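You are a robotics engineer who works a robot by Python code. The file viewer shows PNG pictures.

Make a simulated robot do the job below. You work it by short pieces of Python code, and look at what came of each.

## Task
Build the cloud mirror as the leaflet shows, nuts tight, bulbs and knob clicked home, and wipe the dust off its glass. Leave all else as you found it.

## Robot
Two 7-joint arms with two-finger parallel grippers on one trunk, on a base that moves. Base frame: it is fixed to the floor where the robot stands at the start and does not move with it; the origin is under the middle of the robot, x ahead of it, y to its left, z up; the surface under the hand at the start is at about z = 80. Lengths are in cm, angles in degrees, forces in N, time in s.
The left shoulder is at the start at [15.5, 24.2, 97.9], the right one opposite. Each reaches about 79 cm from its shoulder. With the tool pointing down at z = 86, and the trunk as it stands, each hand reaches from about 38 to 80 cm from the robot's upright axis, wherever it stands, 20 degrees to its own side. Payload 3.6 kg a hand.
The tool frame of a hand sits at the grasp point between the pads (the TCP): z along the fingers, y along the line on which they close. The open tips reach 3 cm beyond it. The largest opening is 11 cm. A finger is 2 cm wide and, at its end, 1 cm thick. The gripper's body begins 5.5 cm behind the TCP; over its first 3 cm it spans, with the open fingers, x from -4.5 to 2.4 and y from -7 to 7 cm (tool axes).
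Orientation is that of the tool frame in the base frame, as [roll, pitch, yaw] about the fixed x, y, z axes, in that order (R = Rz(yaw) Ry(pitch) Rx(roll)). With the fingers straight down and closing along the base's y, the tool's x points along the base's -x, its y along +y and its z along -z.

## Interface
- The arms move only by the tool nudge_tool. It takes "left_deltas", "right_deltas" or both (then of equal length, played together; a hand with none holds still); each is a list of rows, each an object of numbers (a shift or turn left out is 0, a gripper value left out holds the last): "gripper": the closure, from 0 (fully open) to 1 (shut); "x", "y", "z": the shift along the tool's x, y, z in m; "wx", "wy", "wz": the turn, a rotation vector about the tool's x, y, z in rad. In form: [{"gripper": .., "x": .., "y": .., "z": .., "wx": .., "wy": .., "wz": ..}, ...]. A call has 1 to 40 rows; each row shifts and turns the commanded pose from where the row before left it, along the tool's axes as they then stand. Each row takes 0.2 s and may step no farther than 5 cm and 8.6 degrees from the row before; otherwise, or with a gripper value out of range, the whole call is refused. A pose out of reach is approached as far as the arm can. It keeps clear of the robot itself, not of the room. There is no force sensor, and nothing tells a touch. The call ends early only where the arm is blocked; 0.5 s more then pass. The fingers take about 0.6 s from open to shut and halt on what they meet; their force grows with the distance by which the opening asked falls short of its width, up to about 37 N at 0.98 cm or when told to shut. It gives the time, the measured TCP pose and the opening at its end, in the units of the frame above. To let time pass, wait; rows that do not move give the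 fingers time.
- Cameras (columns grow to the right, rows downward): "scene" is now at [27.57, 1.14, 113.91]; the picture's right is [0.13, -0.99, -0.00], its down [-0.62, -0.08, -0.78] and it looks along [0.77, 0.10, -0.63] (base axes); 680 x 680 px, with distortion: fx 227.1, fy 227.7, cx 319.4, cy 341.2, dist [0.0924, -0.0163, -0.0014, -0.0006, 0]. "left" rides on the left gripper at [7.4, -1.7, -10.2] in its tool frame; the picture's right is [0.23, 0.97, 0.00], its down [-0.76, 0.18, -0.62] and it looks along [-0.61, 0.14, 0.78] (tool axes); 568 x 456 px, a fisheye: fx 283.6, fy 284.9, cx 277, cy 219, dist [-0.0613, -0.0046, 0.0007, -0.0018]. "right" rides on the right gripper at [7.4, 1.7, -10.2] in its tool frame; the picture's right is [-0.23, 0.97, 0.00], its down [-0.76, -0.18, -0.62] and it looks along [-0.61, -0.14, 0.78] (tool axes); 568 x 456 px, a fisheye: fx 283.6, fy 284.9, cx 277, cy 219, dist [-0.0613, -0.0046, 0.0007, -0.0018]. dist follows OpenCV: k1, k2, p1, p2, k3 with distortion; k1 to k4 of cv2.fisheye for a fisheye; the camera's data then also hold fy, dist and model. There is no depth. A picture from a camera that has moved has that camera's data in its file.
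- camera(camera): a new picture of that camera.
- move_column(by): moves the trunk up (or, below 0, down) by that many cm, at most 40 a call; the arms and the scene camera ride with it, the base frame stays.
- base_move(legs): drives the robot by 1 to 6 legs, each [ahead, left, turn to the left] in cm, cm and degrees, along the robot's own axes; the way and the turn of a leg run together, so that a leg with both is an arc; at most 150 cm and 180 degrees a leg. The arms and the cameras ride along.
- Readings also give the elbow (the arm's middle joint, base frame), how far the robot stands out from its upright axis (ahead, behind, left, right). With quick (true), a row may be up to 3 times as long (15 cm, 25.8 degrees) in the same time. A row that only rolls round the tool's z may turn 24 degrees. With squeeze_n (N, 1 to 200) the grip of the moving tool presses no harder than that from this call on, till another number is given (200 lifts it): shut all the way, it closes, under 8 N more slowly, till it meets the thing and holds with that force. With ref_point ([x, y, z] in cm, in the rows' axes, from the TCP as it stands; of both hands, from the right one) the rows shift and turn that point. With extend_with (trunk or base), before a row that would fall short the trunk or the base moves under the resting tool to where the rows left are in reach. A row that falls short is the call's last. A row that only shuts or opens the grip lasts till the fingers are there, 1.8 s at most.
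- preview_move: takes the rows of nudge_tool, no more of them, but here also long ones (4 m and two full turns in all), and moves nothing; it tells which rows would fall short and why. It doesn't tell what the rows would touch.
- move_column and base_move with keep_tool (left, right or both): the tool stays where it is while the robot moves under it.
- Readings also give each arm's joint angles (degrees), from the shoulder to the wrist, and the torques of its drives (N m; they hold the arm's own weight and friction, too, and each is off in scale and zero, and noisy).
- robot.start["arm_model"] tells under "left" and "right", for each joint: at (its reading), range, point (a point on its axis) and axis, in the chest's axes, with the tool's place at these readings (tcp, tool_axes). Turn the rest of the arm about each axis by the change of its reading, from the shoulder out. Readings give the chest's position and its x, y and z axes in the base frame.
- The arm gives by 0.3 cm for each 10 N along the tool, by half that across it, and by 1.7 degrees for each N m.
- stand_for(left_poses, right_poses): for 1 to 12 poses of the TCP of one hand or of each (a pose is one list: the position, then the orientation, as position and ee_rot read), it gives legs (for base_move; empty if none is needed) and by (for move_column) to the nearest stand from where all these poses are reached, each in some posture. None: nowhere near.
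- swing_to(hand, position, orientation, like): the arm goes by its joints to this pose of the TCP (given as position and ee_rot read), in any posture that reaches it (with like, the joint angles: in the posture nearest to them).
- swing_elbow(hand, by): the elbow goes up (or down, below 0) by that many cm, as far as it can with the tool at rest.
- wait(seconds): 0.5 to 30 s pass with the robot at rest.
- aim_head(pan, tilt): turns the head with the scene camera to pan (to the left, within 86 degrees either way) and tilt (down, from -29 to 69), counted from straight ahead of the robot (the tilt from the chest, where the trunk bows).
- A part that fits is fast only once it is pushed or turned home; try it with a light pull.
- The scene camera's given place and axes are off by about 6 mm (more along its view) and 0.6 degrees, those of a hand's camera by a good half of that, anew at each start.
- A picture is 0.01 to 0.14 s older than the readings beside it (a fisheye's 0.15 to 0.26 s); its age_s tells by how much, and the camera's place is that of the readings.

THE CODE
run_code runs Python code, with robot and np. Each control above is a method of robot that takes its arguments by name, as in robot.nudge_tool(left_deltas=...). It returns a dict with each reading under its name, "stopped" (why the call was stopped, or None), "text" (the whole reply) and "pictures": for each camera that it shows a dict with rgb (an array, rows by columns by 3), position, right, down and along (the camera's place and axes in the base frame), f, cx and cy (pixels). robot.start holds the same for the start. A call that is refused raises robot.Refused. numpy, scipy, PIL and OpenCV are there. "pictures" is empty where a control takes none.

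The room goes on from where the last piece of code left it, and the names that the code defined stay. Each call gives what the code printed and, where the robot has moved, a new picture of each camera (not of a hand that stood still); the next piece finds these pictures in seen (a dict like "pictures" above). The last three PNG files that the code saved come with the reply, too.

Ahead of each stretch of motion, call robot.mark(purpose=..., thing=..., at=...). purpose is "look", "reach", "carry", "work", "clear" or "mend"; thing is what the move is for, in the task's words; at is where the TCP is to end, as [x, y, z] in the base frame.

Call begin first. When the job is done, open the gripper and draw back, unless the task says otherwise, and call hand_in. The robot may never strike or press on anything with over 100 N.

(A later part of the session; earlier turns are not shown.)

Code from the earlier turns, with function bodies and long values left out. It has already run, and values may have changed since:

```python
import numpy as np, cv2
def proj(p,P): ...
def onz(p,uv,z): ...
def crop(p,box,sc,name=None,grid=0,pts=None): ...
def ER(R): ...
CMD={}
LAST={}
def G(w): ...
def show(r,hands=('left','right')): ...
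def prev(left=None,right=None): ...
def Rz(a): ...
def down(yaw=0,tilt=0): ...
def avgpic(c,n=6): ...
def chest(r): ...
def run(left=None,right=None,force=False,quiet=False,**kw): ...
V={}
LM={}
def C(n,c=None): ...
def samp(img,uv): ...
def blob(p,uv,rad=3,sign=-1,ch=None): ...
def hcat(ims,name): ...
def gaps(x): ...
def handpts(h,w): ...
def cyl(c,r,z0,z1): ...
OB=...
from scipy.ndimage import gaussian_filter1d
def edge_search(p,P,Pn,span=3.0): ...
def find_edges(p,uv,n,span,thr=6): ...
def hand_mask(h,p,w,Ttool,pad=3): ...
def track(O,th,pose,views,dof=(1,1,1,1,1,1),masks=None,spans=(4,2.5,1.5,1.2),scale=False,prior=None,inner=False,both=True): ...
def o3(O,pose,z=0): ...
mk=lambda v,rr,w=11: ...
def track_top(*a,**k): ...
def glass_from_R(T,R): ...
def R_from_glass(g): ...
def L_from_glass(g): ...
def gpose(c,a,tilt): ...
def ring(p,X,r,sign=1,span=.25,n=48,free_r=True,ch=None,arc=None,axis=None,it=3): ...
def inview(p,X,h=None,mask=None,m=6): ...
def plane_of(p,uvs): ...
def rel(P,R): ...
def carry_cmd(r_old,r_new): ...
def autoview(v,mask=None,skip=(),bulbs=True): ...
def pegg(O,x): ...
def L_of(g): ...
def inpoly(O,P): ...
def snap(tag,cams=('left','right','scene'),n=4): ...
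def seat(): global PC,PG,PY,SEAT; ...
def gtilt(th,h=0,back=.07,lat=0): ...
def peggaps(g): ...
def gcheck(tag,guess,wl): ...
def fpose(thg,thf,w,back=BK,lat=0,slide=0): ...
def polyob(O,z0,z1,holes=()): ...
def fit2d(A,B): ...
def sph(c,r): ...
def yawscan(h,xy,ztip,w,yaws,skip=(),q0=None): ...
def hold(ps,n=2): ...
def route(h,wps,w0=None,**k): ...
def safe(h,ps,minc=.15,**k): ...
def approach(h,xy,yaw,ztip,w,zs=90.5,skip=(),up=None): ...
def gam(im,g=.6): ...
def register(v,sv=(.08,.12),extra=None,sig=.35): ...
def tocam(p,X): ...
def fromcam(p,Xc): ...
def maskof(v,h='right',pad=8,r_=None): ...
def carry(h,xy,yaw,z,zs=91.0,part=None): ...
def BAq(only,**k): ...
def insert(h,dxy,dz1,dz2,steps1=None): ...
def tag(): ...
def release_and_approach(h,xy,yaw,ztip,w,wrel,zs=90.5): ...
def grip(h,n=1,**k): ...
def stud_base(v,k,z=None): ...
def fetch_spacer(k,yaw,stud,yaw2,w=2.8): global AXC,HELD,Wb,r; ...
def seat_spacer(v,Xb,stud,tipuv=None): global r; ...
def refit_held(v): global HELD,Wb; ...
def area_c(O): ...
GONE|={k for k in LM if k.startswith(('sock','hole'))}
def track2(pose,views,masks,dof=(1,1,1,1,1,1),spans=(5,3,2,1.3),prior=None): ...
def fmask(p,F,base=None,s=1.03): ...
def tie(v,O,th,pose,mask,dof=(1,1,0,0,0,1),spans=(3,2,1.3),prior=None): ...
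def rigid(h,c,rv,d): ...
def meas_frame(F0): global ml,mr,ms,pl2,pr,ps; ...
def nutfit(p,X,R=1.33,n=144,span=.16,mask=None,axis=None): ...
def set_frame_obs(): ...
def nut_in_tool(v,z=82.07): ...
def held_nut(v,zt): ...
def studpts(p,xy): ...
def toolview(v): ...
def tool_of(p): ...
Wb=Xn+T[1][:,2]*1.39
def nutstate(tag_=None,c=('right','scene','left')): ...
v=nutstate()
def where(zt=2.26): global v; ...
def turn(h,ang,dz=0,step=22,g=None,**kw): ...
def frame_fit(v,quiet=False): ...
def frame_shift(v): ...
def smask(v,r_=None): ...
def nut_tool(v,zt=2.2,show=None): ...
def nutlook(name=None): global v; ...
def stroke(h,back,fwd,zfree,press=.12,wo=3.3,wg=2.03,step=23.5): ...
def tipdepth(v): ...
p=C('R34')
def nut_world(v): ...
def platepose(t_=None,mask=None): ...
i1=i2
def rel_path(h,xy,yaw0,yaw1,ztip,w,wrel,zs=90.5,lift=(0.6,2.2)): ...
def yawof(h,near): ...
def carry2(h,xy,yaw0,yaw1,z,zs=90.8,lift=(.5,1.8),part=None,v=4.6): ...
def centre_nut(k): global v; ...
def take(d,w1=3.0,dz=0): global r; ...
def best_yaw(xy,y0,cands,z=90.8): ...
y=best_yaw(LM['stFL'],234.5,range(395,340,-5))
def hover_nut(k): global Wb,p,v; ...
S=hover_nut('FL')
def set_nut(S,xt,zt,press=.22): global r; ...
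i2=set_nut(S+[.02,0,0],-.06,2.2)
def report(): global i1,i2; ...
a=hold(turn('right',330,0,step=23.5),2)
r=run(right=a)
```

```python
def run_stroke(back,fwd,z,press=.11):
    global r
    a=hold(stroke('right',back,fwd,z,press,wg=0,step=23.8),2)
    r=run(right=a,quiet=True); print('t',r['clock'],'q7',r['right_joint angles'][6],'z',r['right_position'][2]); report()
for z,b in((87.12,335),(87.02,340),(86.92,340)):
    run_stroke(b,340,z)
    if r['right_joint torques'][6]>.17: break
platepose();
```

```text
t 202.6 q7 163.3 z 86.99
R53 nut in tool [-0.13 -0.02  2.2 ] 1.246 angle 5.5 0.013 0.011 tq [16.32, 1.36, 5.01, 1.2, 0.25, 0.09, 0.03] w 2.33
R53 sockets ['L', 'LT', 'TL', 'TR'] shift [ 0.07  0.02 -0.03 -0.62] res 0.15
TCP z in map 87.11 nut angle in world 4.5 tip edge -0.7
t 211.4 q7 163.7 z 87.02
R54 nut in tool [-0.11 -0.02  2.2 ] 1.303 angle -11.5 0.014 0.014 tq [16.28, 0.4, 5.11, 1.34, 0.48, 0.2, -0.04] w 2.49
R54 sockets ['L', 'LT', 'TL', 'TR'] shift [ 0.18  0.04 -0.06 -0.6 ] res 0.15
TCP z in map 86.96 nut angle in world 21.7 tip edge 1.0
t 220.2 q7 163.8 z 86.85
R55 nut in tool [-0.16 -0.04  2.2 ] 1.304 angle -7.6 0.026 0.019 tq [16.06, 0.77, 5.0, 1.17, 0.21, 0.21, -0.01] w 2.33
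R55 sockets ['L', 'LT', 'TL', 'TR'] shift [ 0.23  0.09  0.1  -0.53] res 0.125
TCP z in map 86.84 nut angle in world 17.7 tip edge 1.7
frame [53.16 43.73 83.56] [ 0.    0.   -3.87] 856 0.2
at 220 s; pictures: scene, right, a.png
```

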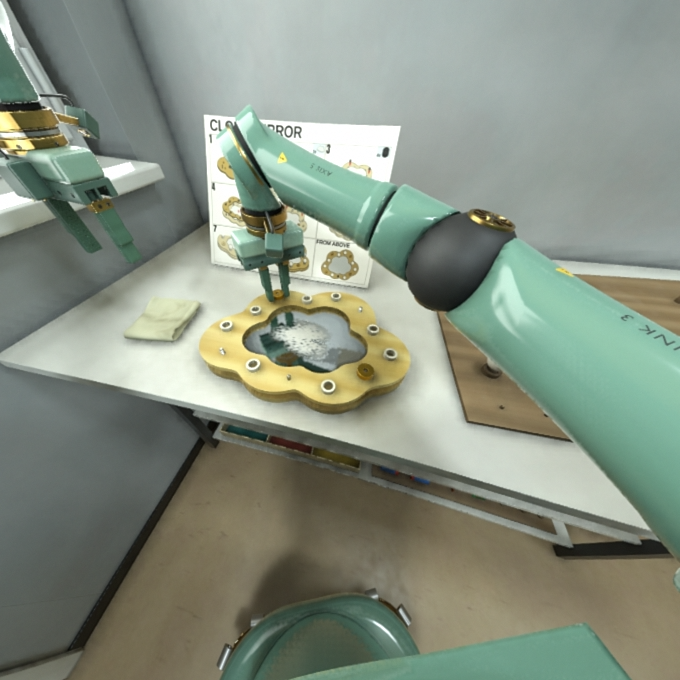

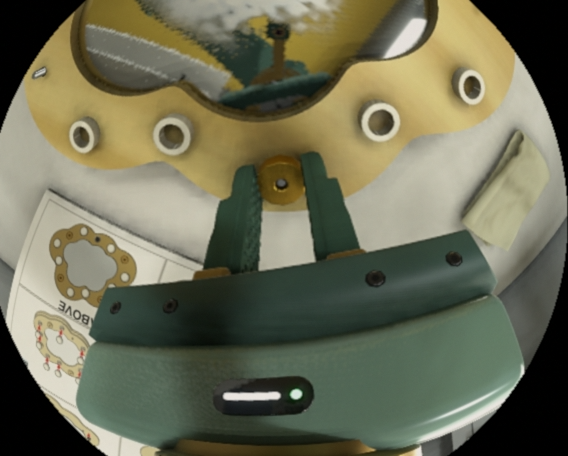

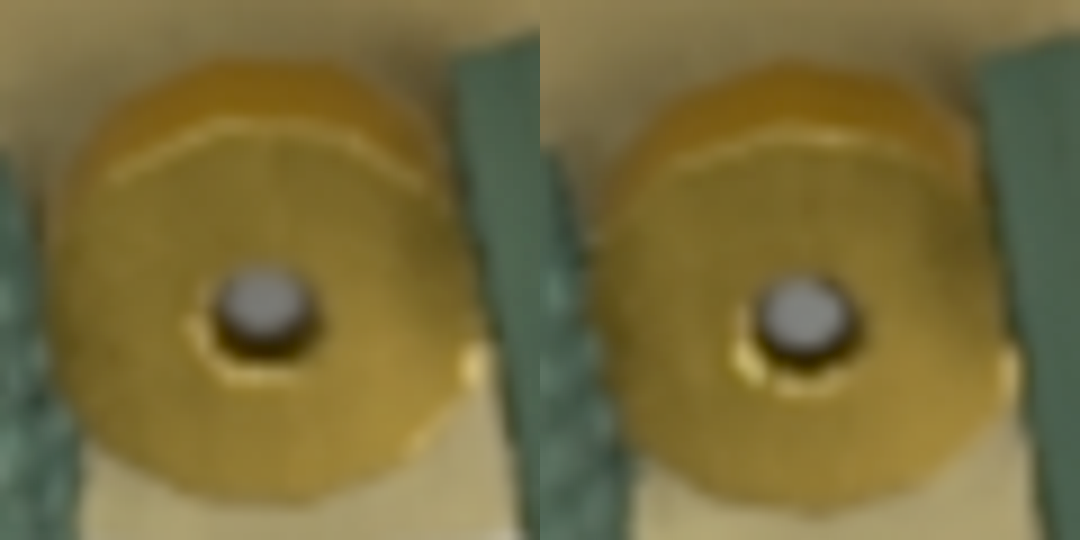

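```python
run_stroke(255,210,86.86,.03)
if r['right_joint torques'][6]>.13:
    r=run(right=hold(turn('right',45,0,step=15),3),quiet=True); report()
platepose();
```

```text
t 227.0 q7 121.0 z 86.84
R56 nut in tool [-0.14 -0.    2.2 ] 1.226 angle -8.6 0.018 0.011 tq [18.08, 1.02, 5.08, 0.65, 0.16, 0.28, 0.22] w 2.34
R56 sockets ['LT', 'TL'] shift [ 0.06 -0.05 -0.01 -0.32] res 0.0
TCP z in map 86.82 nut angle in world 4.2 tip edge 2.1
R57 nut in tool [-0.09 -0.05  2.2 ] 1.279 angle -13.8 0.008 0.036 tq [17.68, 1.14, 6.39, 1.45, 0.39, -0.01, 0.2] w 2.33
R57 sockets ['L', 'LT', 'TL', 'TR'] shift [ 0.31  0.07 -0.03 -0.38] res 0.15
TCP z in map 86.87 nut angle in world 24.5 tip edge 1.6
frame [53.15 43.72 83.56] [ 0.    0.   -3.85] 863 0.21
at 229 s; pictures: scene, a.png
```

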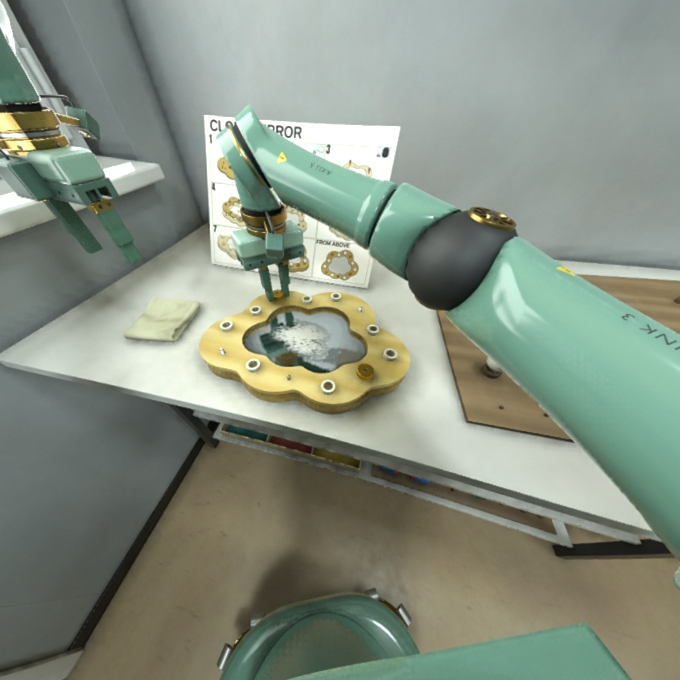

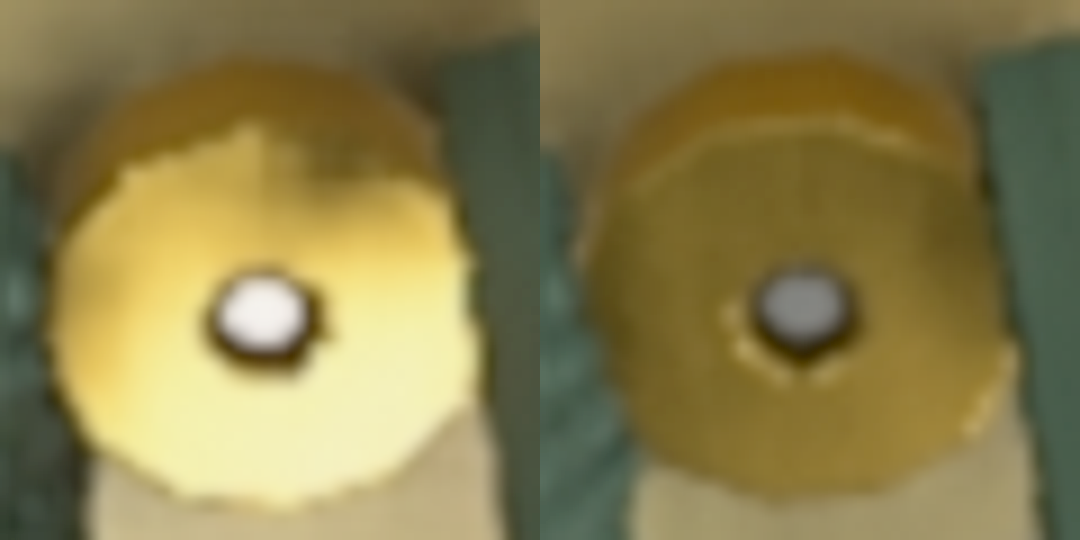

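```python
def nut_angle(v,zt=2.2):
    """corner angle in the tool frame, from the silhouette only (far top edge and near bottom edge)"""
    q=toolview(v); X=nut_tool(v,zt)[0]; img=[(q['rgb'][...,c].astype(float)/255)**1.5*255 for c in range(3)]; res=[]
    rows=[];ds=[]
    for j,(dz,a0,a1) in enumerate(((0,130,235),(.8,-45,62))):
        t=np.radians(np.arange(a0,a1,1.5)); U=np.c_[np.cos(t),np.sin(t),0*t]; s=np.linspace(-.22,.22,67)
        P=X+[0,0,dz]+(1.27+s)[None,:,None]*U[:,None]; uv=proj(q,P.reshape(-1,3)).reshape(len(t),len(s),2)
        ch_=samp(q['rgb'][...,2].astype(float),uv); g=np.abs(gaussian_filter1d(np.gradient(ch_,axis=1),3,axis=1)); w=np.maximum(g-.6*g.max(1,keepdims=True),0); d=(w*s).sum(1)/w.sum(1)
        tt=t-t.mean(); B=np.zeros((len(t),8)); B[:,4*j:4*j+4]=np.c_[tt*0+1,tt,tt**2,tt**3]; A=np.c_[np.cos(12*t),np.sin(12*t),B]
        x=np.linalg.lstsq(A,d,rcond=None)[0]; res.append((round(np.degrees(np.arctan2(x[1],x[0]))/12,1),round(np.hypot(*x[:2]),3))); rows.append(A); ds.append(d)
    x=np.linalg.lstsq(np.vstack(rows),np.concatenate(ds),rcond=None)[0]
    return round(np.degrees(np.arctan2(x[1],x[0]))/12,1),round(np.hypot(*x[:2]),3),res
for vv in('R43','R44','R46','R47','R48','R55','R56','R57'): print(vv,nut_angle(vv))
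```

```text
R43 (np.float64(-9.4), np.float64(0.013), [(np.float64(-10.1), np.float64(0.017)), (np.float64(-8.3), np.float64(0.01))])
R44 (np.float64(2.5), np.float64(0.021), [(np.float64(6.3), np.float64(0.016)), (np.float64(0.7), np.float64(0.032))])
R46 (np.float64(-5.9), np.float64(0.011), [(np.float64(-2.9), np.float64(0.022)), (np.float64(-11.6), np.float64(0.012))])
R47 (np.float64(6.1), np.float64(0.022), [(np.float64(7.0), np.float64(0.018)), (np.float64(5.5), np.float64(0.027))])
R48 (np.float64(-3.3), np.float64(0.012), [(np.float64(-1.6), np.float64(0.011)), (np.float64(-4.6), np.float64(0.015))])
R55 (np.float64(6.5), np.float64(0.021), [(np.float64(7.9), np.float64(0.02)), (np.float64(5.5), np.float64(0.023))])
R56 (np.float64(4.8), np.float64(0.019), [(np.float64(5.2), np.float64(0.021)), (np.float64(4.4), np.float64(0.018))])
R57 (np.float64(-4.5), np.float64(0.01), [(np.float64(-7.6), np.float64(0.015)), (np.float64(-0.9), np.float64(0.012))])
at 229 s; pictures: none, as the robot has not moved
```

```python
OB['onFL']=cyl(LM['stFL'],1.32,83,84.72)
y0=yawof('right',40); a=rel_path('right',LM['nut2'],y0,225,81.25,3.9,3.5); print(y0,len(a)); safe('right',a[4:],minc=.3)
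robot.mark(purpose='reach',thing='nut',at=np.r_[LM['nut2'][:2],84.25].tolist())
r=run(right=a); d=centre_nut('nut2')
```

```text
39.99999999999999 33
right clear [(('tip', 'nut2'), (0.46, 26)), (('tip', 'tray'), (0.6, 28)), (('tip', 'table'), (0.95, 27))]
t 235.6 stopped None
right [45.59, -11.93, 84.53] [-179.9, 0.0, 44.8] w 3.84 q [115.4, 120.0, -80.6, 123.6, -129.0, 126.1, -67.3] cmd-meas [ 0.32 -0.18 -0.28] [-0.1 -0.1  0.2]
R58 nut [ 0.04 -0.02  0.01] 1.259 28.4 0.023 0.02 bore 0.349 (48, 0.014) in tool [0.13 0.23 2.38] [0.15 0.25 2.38]
at 236 s; pictures: scene, right
```

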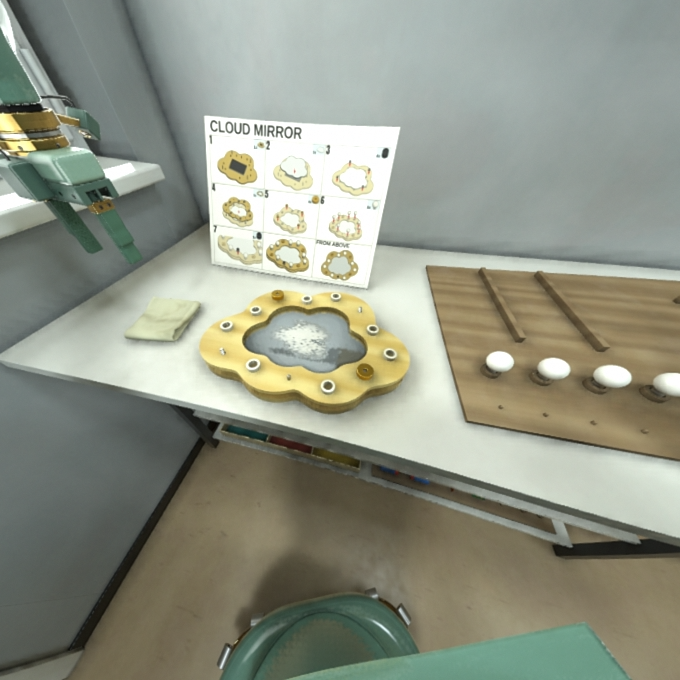

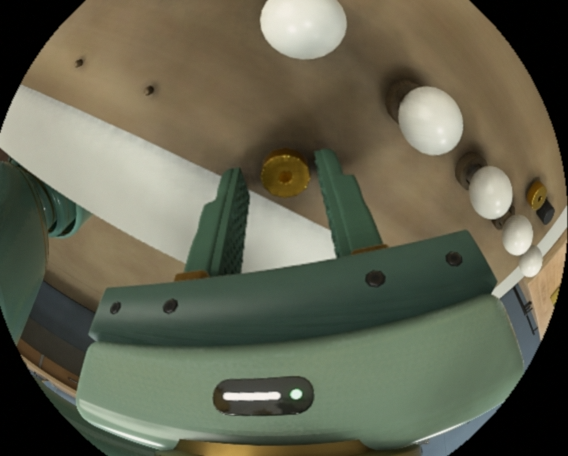

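```python
take(d*.7,dz=.08); GONE.add('nut2'); OB.pop('nut2',None)
y=best_yaw(LM['stNL'],225,range(430,340,-5)); print(y)
a=hold(carry2('right',LM['stNL'],225,y,90.8),2); print(len(a)); safe('right',a[1:],w=2.5,minc=.3)
# clearance to the parked left hand, for every turn of the wrist
def hand_gap(pa,wa,pb,wb):
    from scipy.spatial import cKDTree
    A=np.vstack(list(handpts('right',wa).values()))@pa[1].T+pa[0]; B=np.vstack(list(handpts('left',wb).values()))@pb[1].T+pb[0]
    return cKDTree(B).query(A)[0].min()
print([round(hand_gap((np.r_[LM['stNL'][:2],z],down(yy)),3,CMD['left'],7),1) for z in(87,90.8) for yy in range(0,360,30)])
```

```text
w 2.52 [45.9, -12.05, 84.53]
410
28
right clear [(('tip', 'tray'), (2.32, 0)), (('tip', 'table'), (2.67, 0)), (('tip', 'onNR'), (3.08, 17))]
[np.float64(6.9), np.float64(6.9), np.float64(7.7), np.float64(7.7), np.float64(6.7), np.float64(7.3), np.float64(7.3), np.float64(6.5), np.float64(3.9), np.float64(3.1), np.float64(5.7), np.float64(7.3), np.float64(6.4), np.float64(6.4), np.float64(7.9), np.float64(7.9), np.float64(6.2), np.float64(6.8), np.float64(6.8), np.float64(6.4), np.float64(3.8), np.float64(3.0), np.float64(5.6), np.float64(6.9)]
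at 236 s; pictures: scene, right
```

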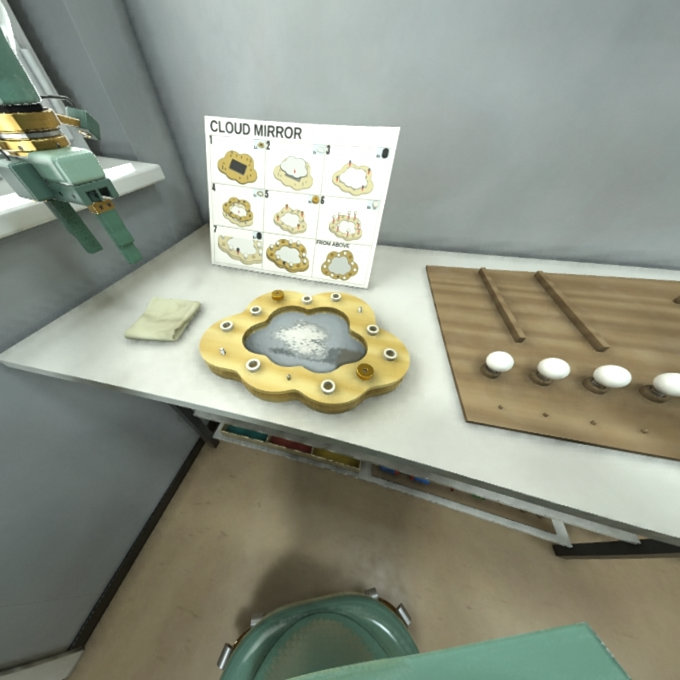

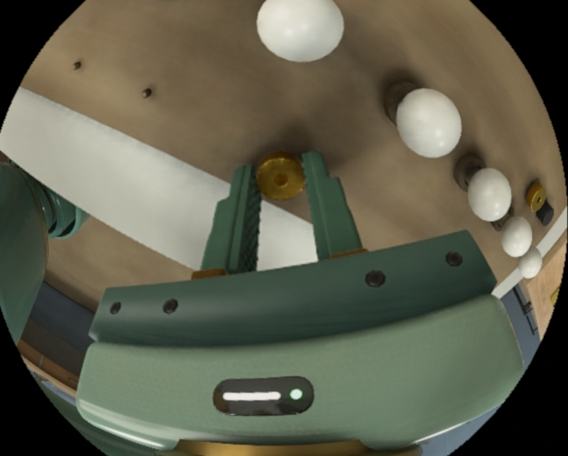

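```python
robot.mark(purpose='carry',thing='nut',at=np.r_[LM['stNL'][:2],87.4].tolist())
r=run(right=a); S=hover_nut('NL')
```

```text
t 242.1 stopped None
right [46.58, 56.59, 90.74] [180.0, 0.0, -130.7] w 2.52 q [126.6, -9.4, -85.7, 69.0, -117.9, 119.3, -172.3] cmd-meas [-0.22 -0.34  0.06] [-0.  -0.   0.7]
R59 sockets ['NL', 'LT'] shift [ 0.24  0.29 -0.09 -0.22] res 0.05
nut in tool [0.08 0.01 2.28] [0.07 0.03 2.28]
tool [46.75 56.65 90.69] [ 180.      0.01 -130.47] nut bottom [46.68 56.6  87.26] stud by sockets [46.6  56.54 84.44]
per crop px: right [-0.  0.  0.] down [0. 0. 0.]
at 242 s; pictures: scene, right, a.png
```

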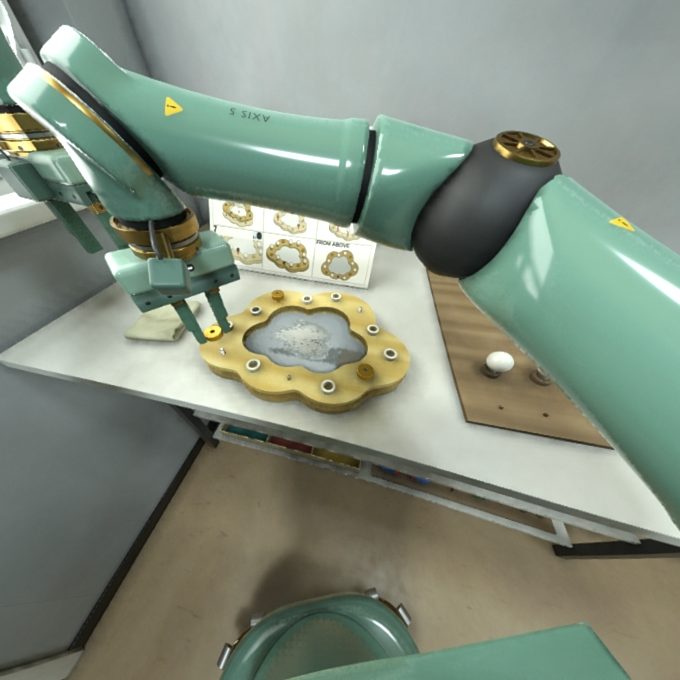

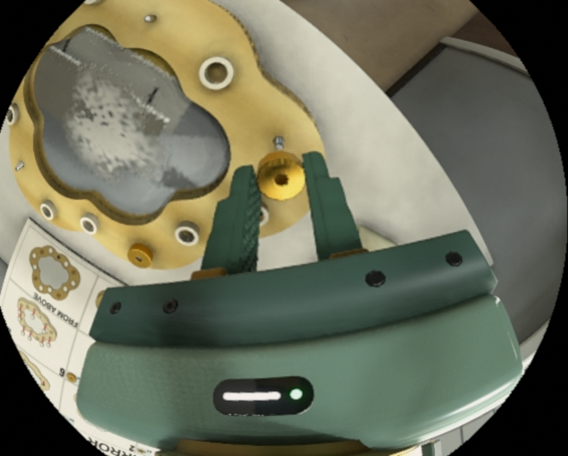

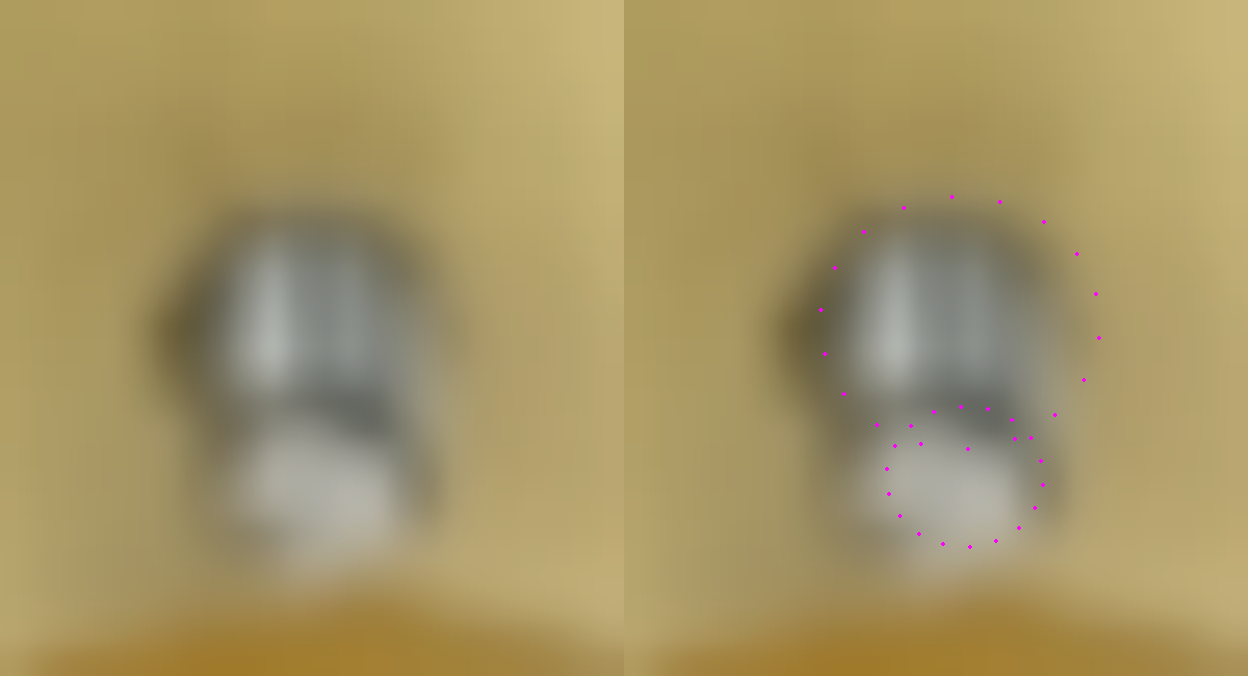

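```python
def adj(S,du,dv):
    u=proj(p,S)[0]; return onz(p,[u+np.array([du,dv])/26],S[2])[0]
S2=adj(S,-25,10); print(S2-S)
i2=set_nut(S2,.04,2.33,press=.15); i2.save('a.png')
```

```text
[ 0.06 -0.03  0.  ]
shift [-0.06 -0.11] -3.5188458755592875
t 243.8 stopped None
right [46.44, 56.46, 87.51] [179.9, 0.0, -130.3] w 2.52 q [122.8, -8.4, -87.1, 72.3, -119.0, 115.9, -169.1] cmd-meas [-0.14 -0.32 -0.23] [-0.1 -0.1  0.3]
[12.75, 2.8, 5.74, -0.11, 0.19, 0.22, -0.05]
R60 nut in tool [0.11 0.06 2.2 ] 1.191 angle 1.3 0.01 0.01 tq [12.75, 2.8, 5.74, -0.11, 0.19, 0.22, -0.05] w 2.52
R60 sockets ['NL'] shift [0.19 0.07 0.   0.  ] res 0.0
nut top in map [46.44 56.2  85.08]
at 244 s; pictures: scene, right, a.png
```

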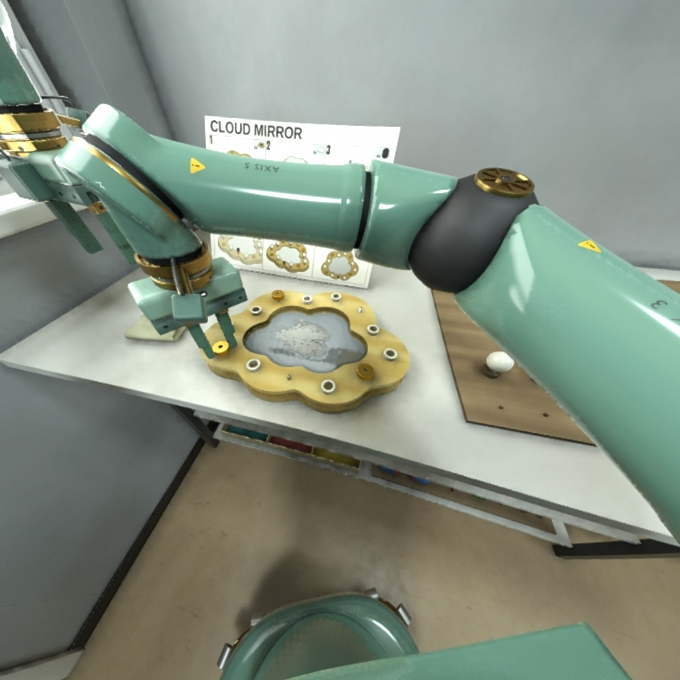

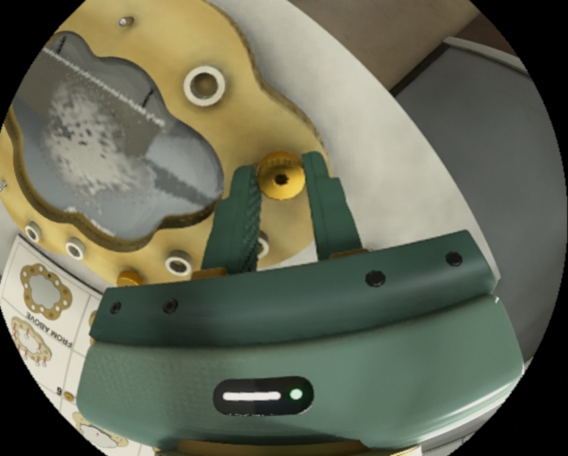

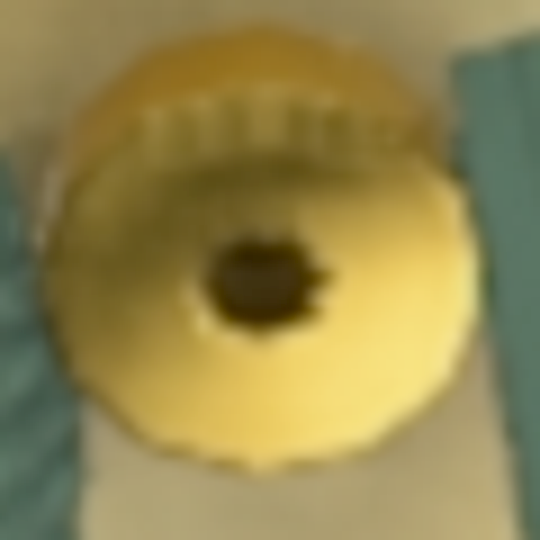

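```python
robot.mark(purpose='work',thing='nut',at=np.r_[LM['stNL'][:2],86.9].tolist())
p0,R0=CMD['right']; print(p0)
a=hold(turn('right',340,.15,step=23.8),2); print(prev(right=a))
r=run(right=a); report()
```

```text
[46.3  56.14 87.28]
every row is in reach
t 247.5 stopped None
right [46.61, 56.48, 87.36] [180.0, -0.1, -110.3] w 2.52 q [112.4, -10.2, -73.6, 72.3, -144.5, 134.0, 160.5] cmd-meas [-0.31 -0.34 -0.23] [ 0.1 -0.   0.3]
R61 nut in tool [0.11 0.02 2.2 ] 1.189 angle -1.7 0.014 0.012 tq [12.35, 1.9, 5.16, 0.91, 0.04, 0.09, 0.01] w 2.52
R61 sockets ['NL', 'LT'] shift [ 0.19  0.13 -0.16 -1.03] res 0.075
TCP z in map 87.43 nut angle in world 12.3 tip edge -0.9
at 248 s; pictures: scene, right, a.png
```

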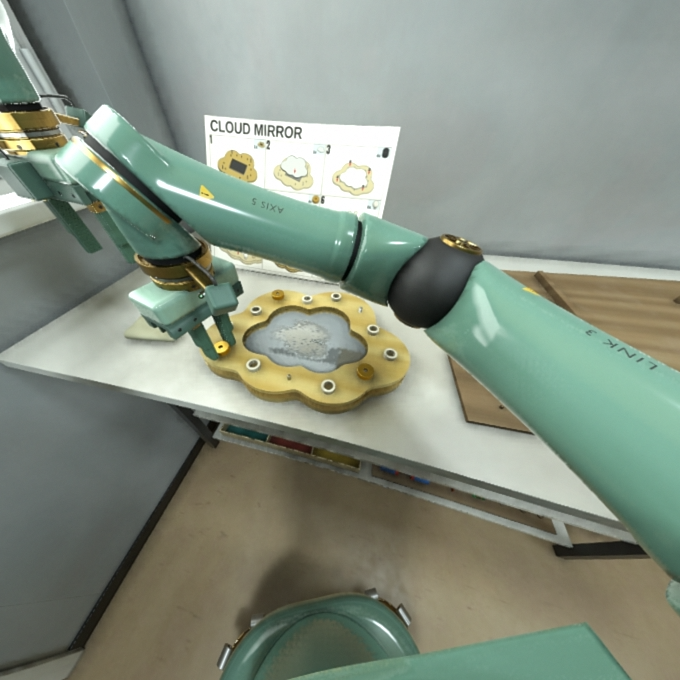

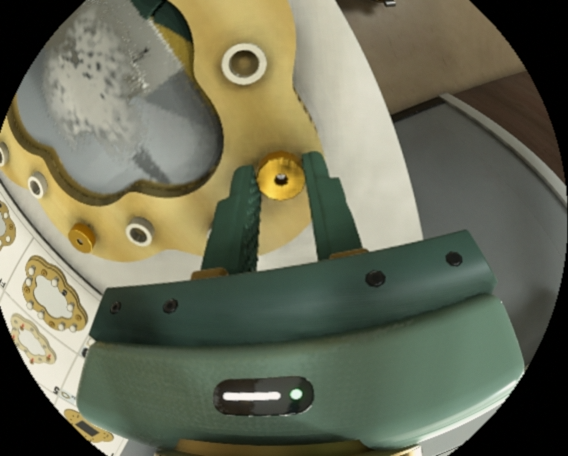

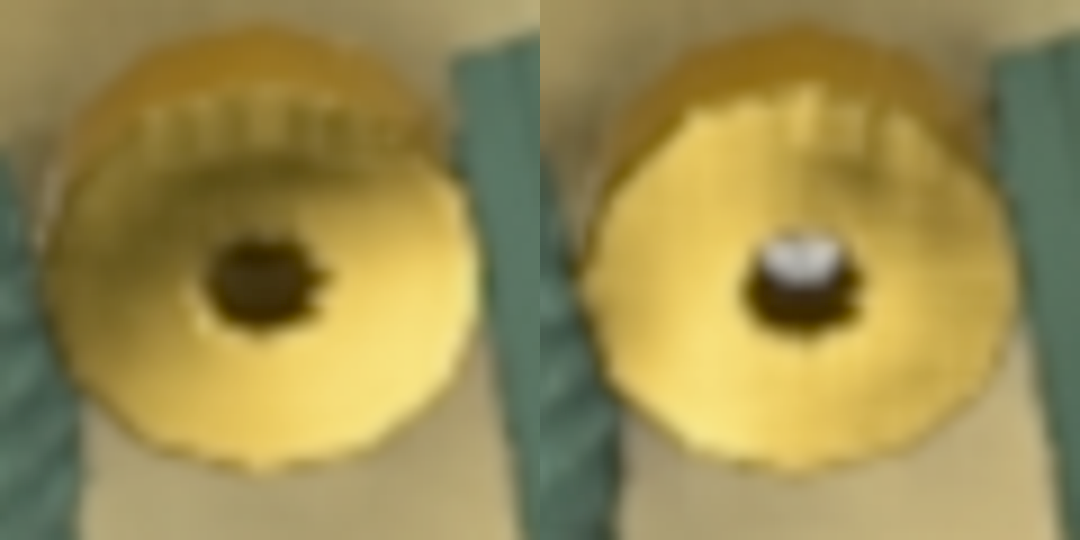

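```python
def finish_nut(zs,last=(270,225)):
    global r
    for z in zs[:3]:
        run_stroke(340,340,z)
        if r['right_joint torques'][6]>.17: return print('torque came early')
    run_stroke(*last,zs[3],.03); print(nut_angle(v))
    if r['right_joint torques'][6]>.13:
        r=run(right=hold(turn('right',45,0,step=15),3),quiet=True); report(); print(nut_angle(v))
finish_nut((87.1,87.0,86.9,86.84)); platepose();
```

```text
t 256.3 q7 162.1 z 87.05
R62 nut in tool [-0.1 -0.   2.2] 1.227 angle 10.7 0.014 0.009 tq [13.86, -0.48, 6.73, 1.05, 0.31, 0.16, 0.02] w 2.31
R62 sockets ['NL', 'LT'] shift [ 0.17  0.2  -0.15 -0.51] res 0.075
TCP z in map 87.06 nut angle in world 29.3 tip edge -0.1
t 265.1 q7 162.4 z 86.83
R63 nut in tool [-0.15 -0.01  2.2 ] 1.227 angle -9.9 0.012 0.015 tq [13.96, 0.01, 6.69, 1.17, 0.34, 0.08, 0.01] w 2.48
R63 sockets ['NL', 'LT'] shift [ 0.16  0.18 -0.14 -0.81] res 0.05
TCP z in map 86.92 nut angle in world 20.0 tip edge 0.5
t 274.0 q7 163.2 z 86.73
R64 nut in tool [-0.14 -0.01  2.2 ] 1.234 angle -7.4 0.02 0.012 tq [14.13, -0.15, 7.06, 1.21, 0.35, 0.03, 0.0] w 2.31
R64 sockets ['NL', 'LT'] shift [ 0.27  0.15 -0.05 -0.46] res 0.025
TCP z in map 86.76 nut angle in world 17.5 tip edge 1.9
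t 281.2 q7 122.7 z 86.77
R65 nut in tool [-0.06 -0.03  2.2 ] 1.214 angle 14.8 0.015 0.008 tq [13.59, 2.47, 6.62, 0.27, 0.24, 0.51, 0.29] w 2.37
R65 sockets ['NL', 'L', 'LT'] shift [ 0.16  0.12 -0.15 -0.53] res 0.15
TCP z in map 86.79 nut angle in world 10.8 tip edge 2.0
(np.float64(1.8), np.float64(0.026), [(np.float64(0.5), np.float64(0.018)), (np.float64(2.5), np.float64(0.034))])
R66 nut in tool [-0.08  0.03  2.2 ] 1.248 angle -0.1 0.017 0.019 tq [14.26, 1.03, 8.2, 0.84, 0.34, 0.17, 0.42] w 2.34
R66 sockets ['NL', 'LT'] shift [ 0.38  0.05 -0.03 -0.49] res 0.025
TCP z in map 86.82 nut angle in world 10.9 tip edge 1.8
(np.float64(13.5), np.float64(0.012), [(np.float64(-14.5), np.float64(0.013)), (np.float64(11.6), np.float64(0.013))])
frame [53.18 43.69 83.56] [ 0.    0.   -3.98] 669 0.21
at 283 s; pictures: scene, right, a.png
```

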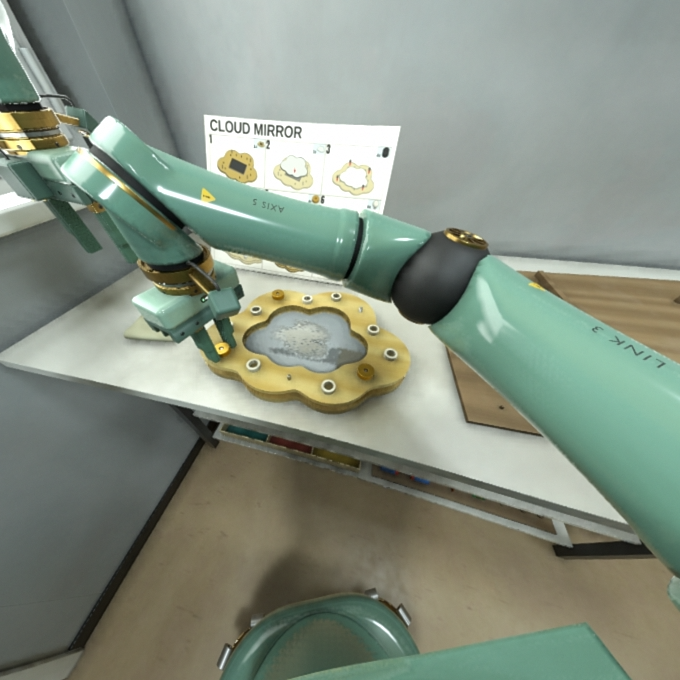

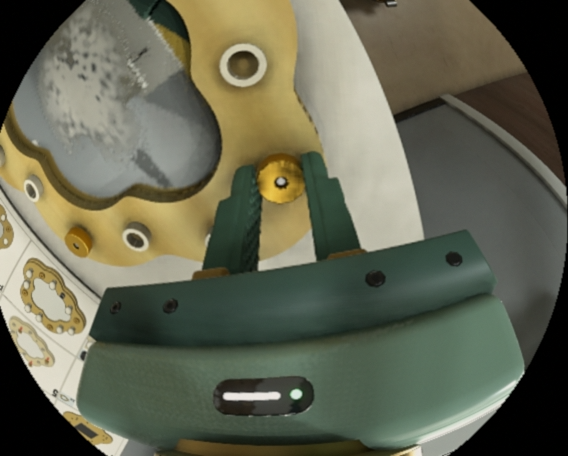

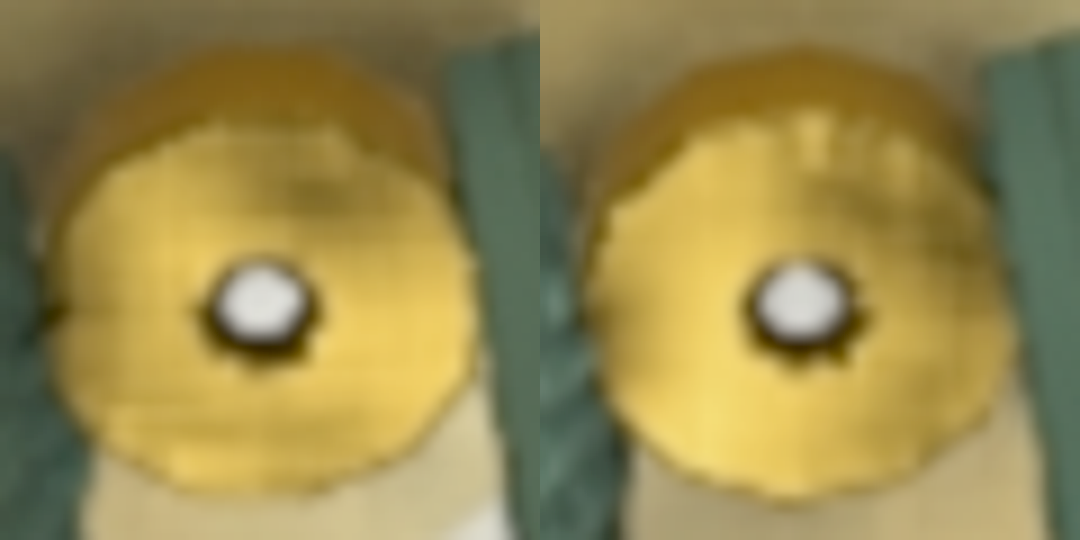

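```python
OB['onNL']=cyl(LM['stNL'],1.32,83,84.72); ch=chest(r)
yawscan('right',LM['nut3'],81.25,3.5,[100,110,120,130,140,275,280,285,290,295],skip=('nut3',))
y0=yawof('right',70)
for y in(120,280,285,290,295):
    a=rel_path('right',LM['nut3'],y0,y,81.25,3.5,3.5); print(y,len(a),prev(right=a)[:120])
```

```text
yaw 100 ('finger', 'bulb6') 0.09 [ 143.   95. -103.   57. -149.  130.   12.] 0.0
   yaw 110 ('finger', 'bulb6') 0.62 [ 143.   95. -103.   57. -149.  130.    2.] 0.0
   yaw 120 ('finger', 'bulb6') 1.14 [ 143.   95. -103.   57. -149.  129.   -8.] 0.0
   yaw 130 ('tip', 'knob') 1.26 [ 143.   95. -103.   57. -149.  129.  -18.] 0.0
   yaw 140 ('tip', 'knob') 0.83 [ 143.   95. -103.   57. -149.  129.  -28.] 0.0
   yaw 275 ('finger', 'bulb6') -0.13 [ 143.   95. -103.   57. -149.  130. -163.] 0.0
   yaw 280 ('finger', 'bulb6') 0.09 [ 143.   95. -103.   57. -149.  130. -168.] 0.0
   yaw 285 ('finger', 'bulb6') 0.35 [ 124.   95.  -88.   57. -143.  126. -171.] 0.0
   yaw 290 ('finger', 'bulb6') 0.62 [  81.   97.  -54.   57. -130.  119. -171.] 0.0
   yaw 295 ('finger', 'bulb6') 0.9 [  48.  103.  -36.   57. -109.  107. -171.] 0.0
120 30 every row is in reach
280 36 every row is in reach
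285 36 every row is in reach
290 37 every row is in reach
295 38 every row is in reach
at 283 s; pictures: scene
```

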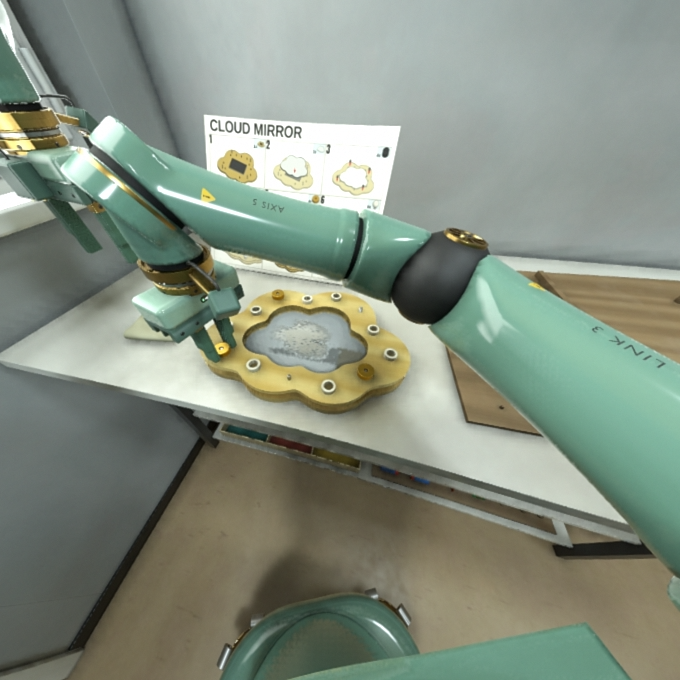

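```python
a=rel_path('right',LM['nut3'],y0,125,81.2,3.8,3.5); print(len(a)); safe('right',a[4:],minc=.3)
robot.mark(purpose='reach',thing='nut',at=np.r_[LM['nut3'][:2],84.25].tolist())
r=run(right=a); d=centre_nut('nut3')
```

```text
30
right clear [(('tip', 'nut3'), (0.52, 25)), (('tip', 'tray'), (0.55, 25)), (('tip', 'table'), (0.9, 24))]
t 289.1 stopped None
right [56.41, -31.22, 84.44] [179.6, -0.2, -55.6] w 3.8 q [75.7, 99.7, -51.8, 59.9, -125.0, 116.1, -3.0] cmd-meas [ 0.66 -0.13 -0.24] [ 0.4 -0.2  0.6]
R67 nut [-0.28  0.07 -0.  ] 1.282 11.4 0.018 0.069 bore 0.321 (31, 0.041) in tool [ 0.1  -0.06  2.36] [ 0.04 -0.15  2.36]
at 289 s; pictures: scene, right
```

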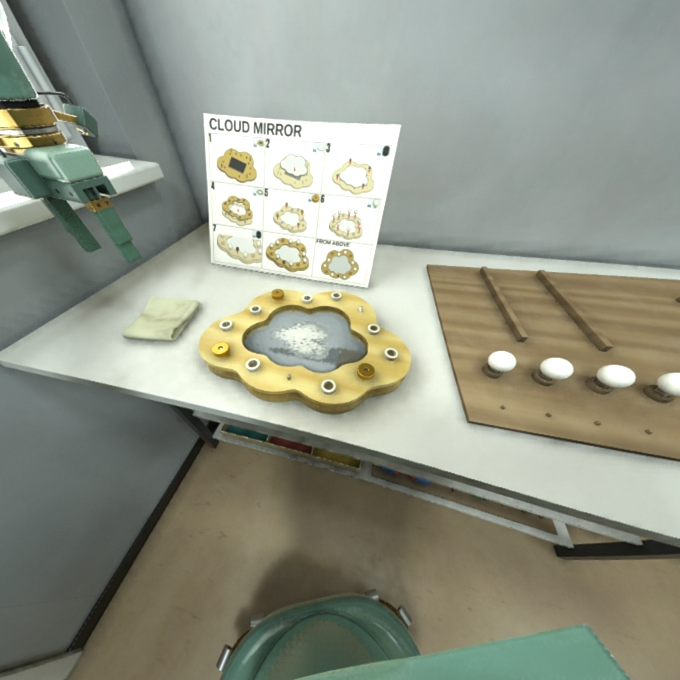

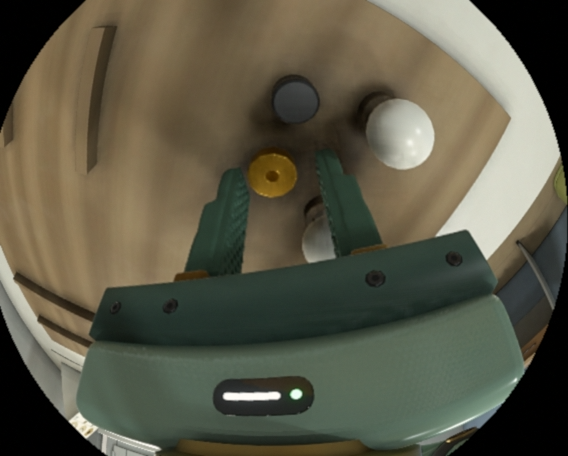

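```python
r=robot.wait(seconds=.5); LAST.update(r); show(r,['right'])
def centre_nut(k,uv=None):
    global v
    t_=tag(); snap(t_,('right','scene')); v='R'+t_; p=C(V[v]); T=tool_of(p); X0=LM[k].copy() if uv is None else onz(p,[uv],82.07)[0]
    X0=onz(p,[blob(p,proj(p,X0)[0],9)],82.07)[0]
    X,R_,an,am,e=nutfit(p,X0,1.26,mask=maskof(v,pad=1)); Xb,rb,q=ring(p,X,.3,span=.12); d=(X-T[0])@T[1]
    print(v,'nut',X-LM[k],round(R_,3),round(an,1),am,e,'bore',round(rb,3),q,'in tool',d,(Xb-T[0])@T[1],'tool',T[0]); return d
d=centre_nut('nut3')
```

```text
t 289.6 stopped None
right [56.41, -31.23, 84.46] [179.6, -0.2, -55.6] w 3.8 q [75.7, 99.7, -51.7, 59.9, -125.1, 116.1, -3.0] cmd-meas [ 0.66 -0.12 -0.26] [ 0.4 -0.2  0.6]
R68 nut [ 0.13  0.11 -0.  ] 1.276 17.6 0.018 0.006 bore 0.334 (48, 0.009) in tool [ 0.29 -0.44  2.39] [ 0.29 -0.44  2.39] tool [ 56.67 -31.23  84.46]
at 290 s; pictures: scene
```

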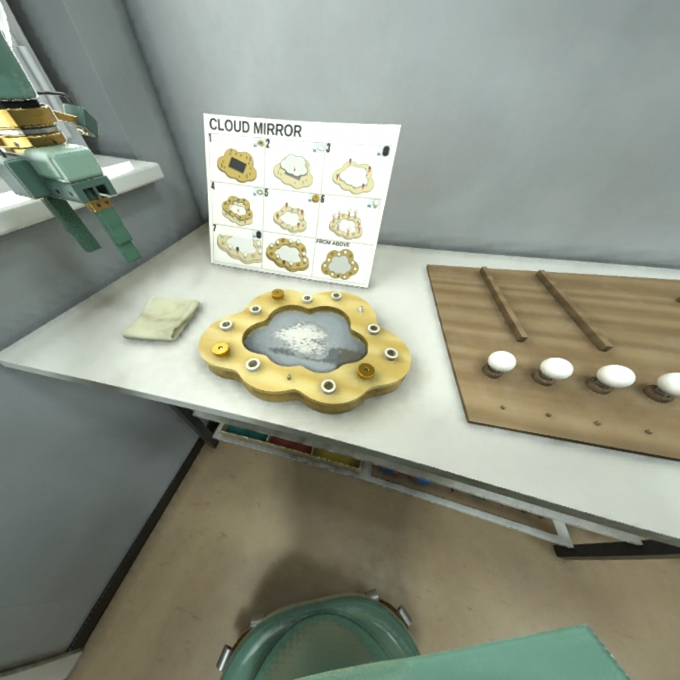

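```python
p0,R0=CMD['right']; p1=p0+R0@np.r_[d[:2]*.9,.1]
r=run(right=[(p1,R0,G(3.5)),(p1,R0,G(3.0)),(p1,R0,1.0),(p1,R0,1.0)]); GONE.add('nut3'); OB.pop('nut3',None)
a=hold(carry2('right',LM['stFR'],125,285,90.8,lift=(.5,1.8,3.5)),2); print(len(a)); safe('right',a[2:],w=2.5,minc=.3)
robot.mark(purpose='carry',thing='nut',at=np.r_[LM['stFR'][:2],87.4].tolist())
if r['right_grip_width']>2.2:
    r=run(right=a); S=hover_nut('FR')
```

```text
t 290.9 stopped None
right [56.95, -31.21, 84.4] [179.5, -0.1, -55.6] w 2.47 q [74.9, 98.4, -49.8, 58.6, -127.0, 117.2, -3.8] cmd-meas [ 0.6  -0.13 -0.3 ] [ 0.4 -0.4  0.6]
26
right clear [(('tip', 'bulb6'), (1.77, 0)), (('tip', 'knob'), (2.76, 0)), (('finger', 'bulb6'), (2.86, 0))]
t 296.3 stopped None
right [61.78, 34.79, 90.71] [-180.0, -0.1, 104.6] w 2.47 q [121.6, 28.8, -81.5, 87.1, -129.0, 129.8, -73.7] cmd-meas [-0.18 -0.1   0.09] [-0.1 -0.   0.4]
R69 sockets ['TR', 'RT', 'R', 'NR'] shift [ 0.04 -0.02 -0.05 -0.43] res 0.225
nut in tool [ 0.09 -0.03  2.28] [ 0.   -0.12  2.28]
tool [61.78 34.83 90.78] [-179.8    -0.14  104.51] nut bottom [61.68 34.87 87.35] stud by sockets [61.65 34.68 84.49]
per crop px: right [0. 0. 0.] down [ 0. -0.  0.]
at 296 s; pictures: scene, right, a.png
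```

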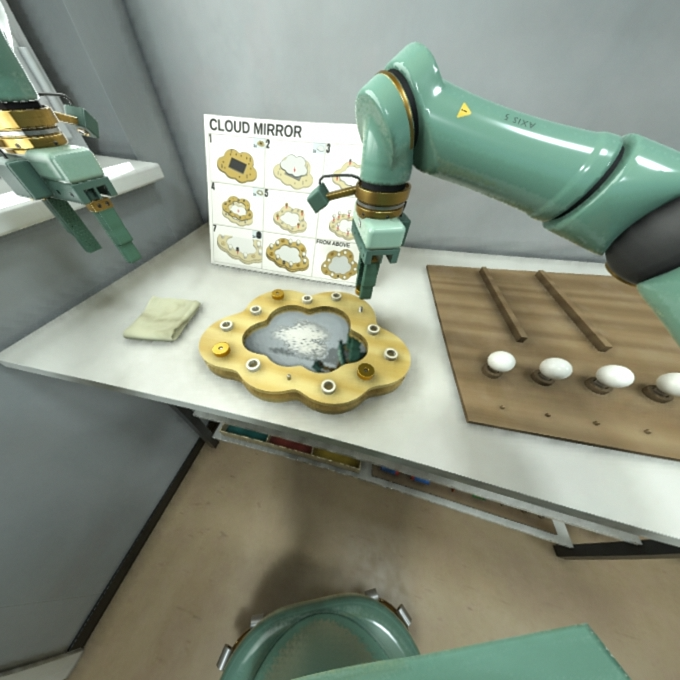

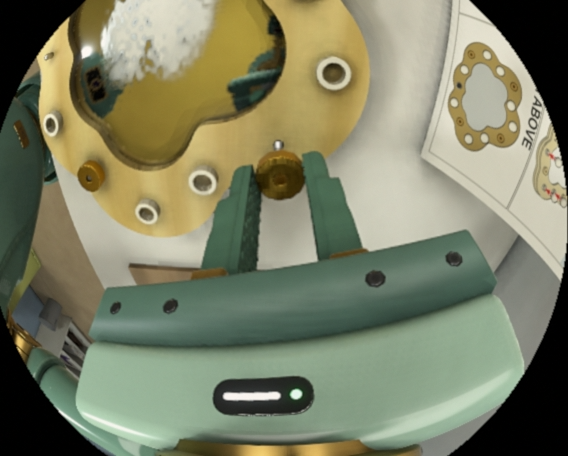

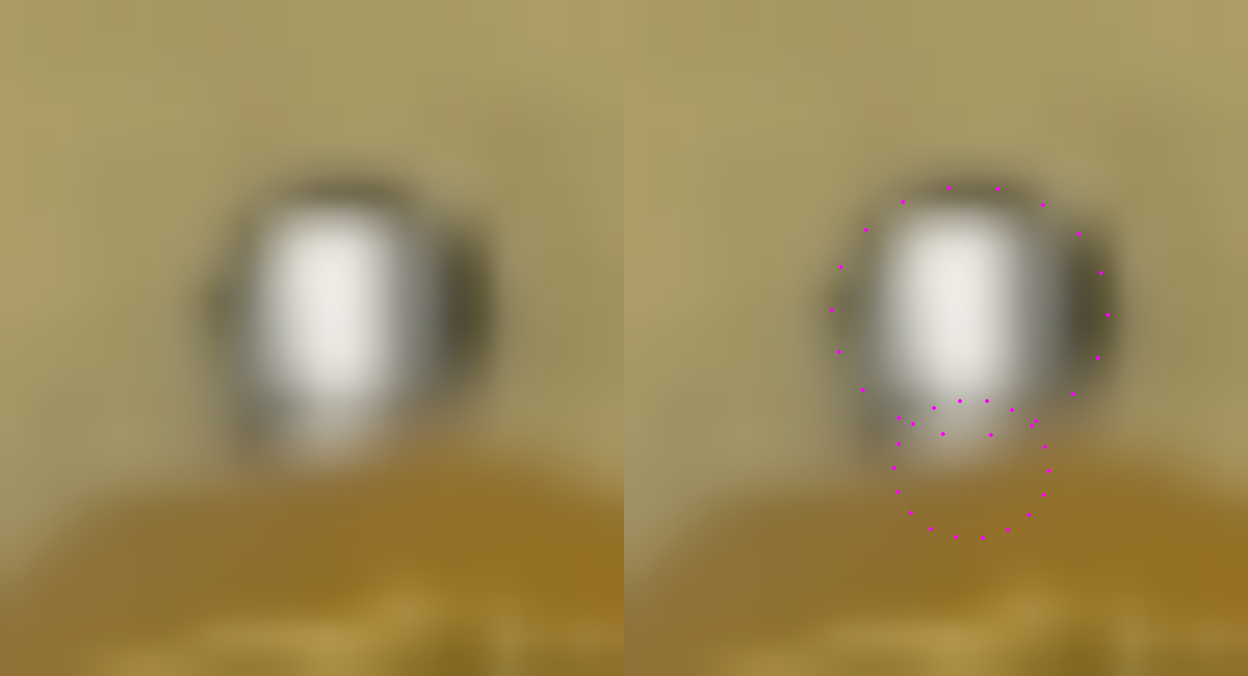

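```python
S2=adj(S,-7,0); i2=set_nut(S2,.05,2.33,press=.15); i2.save('a.png')
```

```text
shift [-0.12 -0.21] -3.547376344420124
t 298.0 stopped None
right [61.37, 34.58, 87.98] [179.8, -0.1, 104.5] w 2.47 q [117.7, 30.1, -81.2, 90.0, -129.9, 126.4, -70.7] cmd-meas [ 0.11 -0.1  -0.73] [-0.1  0.2  0.5]
[9.17, 1.62, 2.73, -0.12, -0.16, -0.12, 0.01]
R70 nut in tool [ 0.12 -0.01  2.2 ] 1.287 angle 3.8 0.017 0.013 tq [9.17, 1.62, 2.73, -0.12, -0.16, -0.12, 0.01] w 2.47
R70 sockets ['TR', 'RT', 'NR'] shift [ 0.03  0.02 -0.15 -0.4 ] res 0.15
nut top in map [61.51 34.72 85.69]
at 298 s; pictures: scene, right, a.png
```

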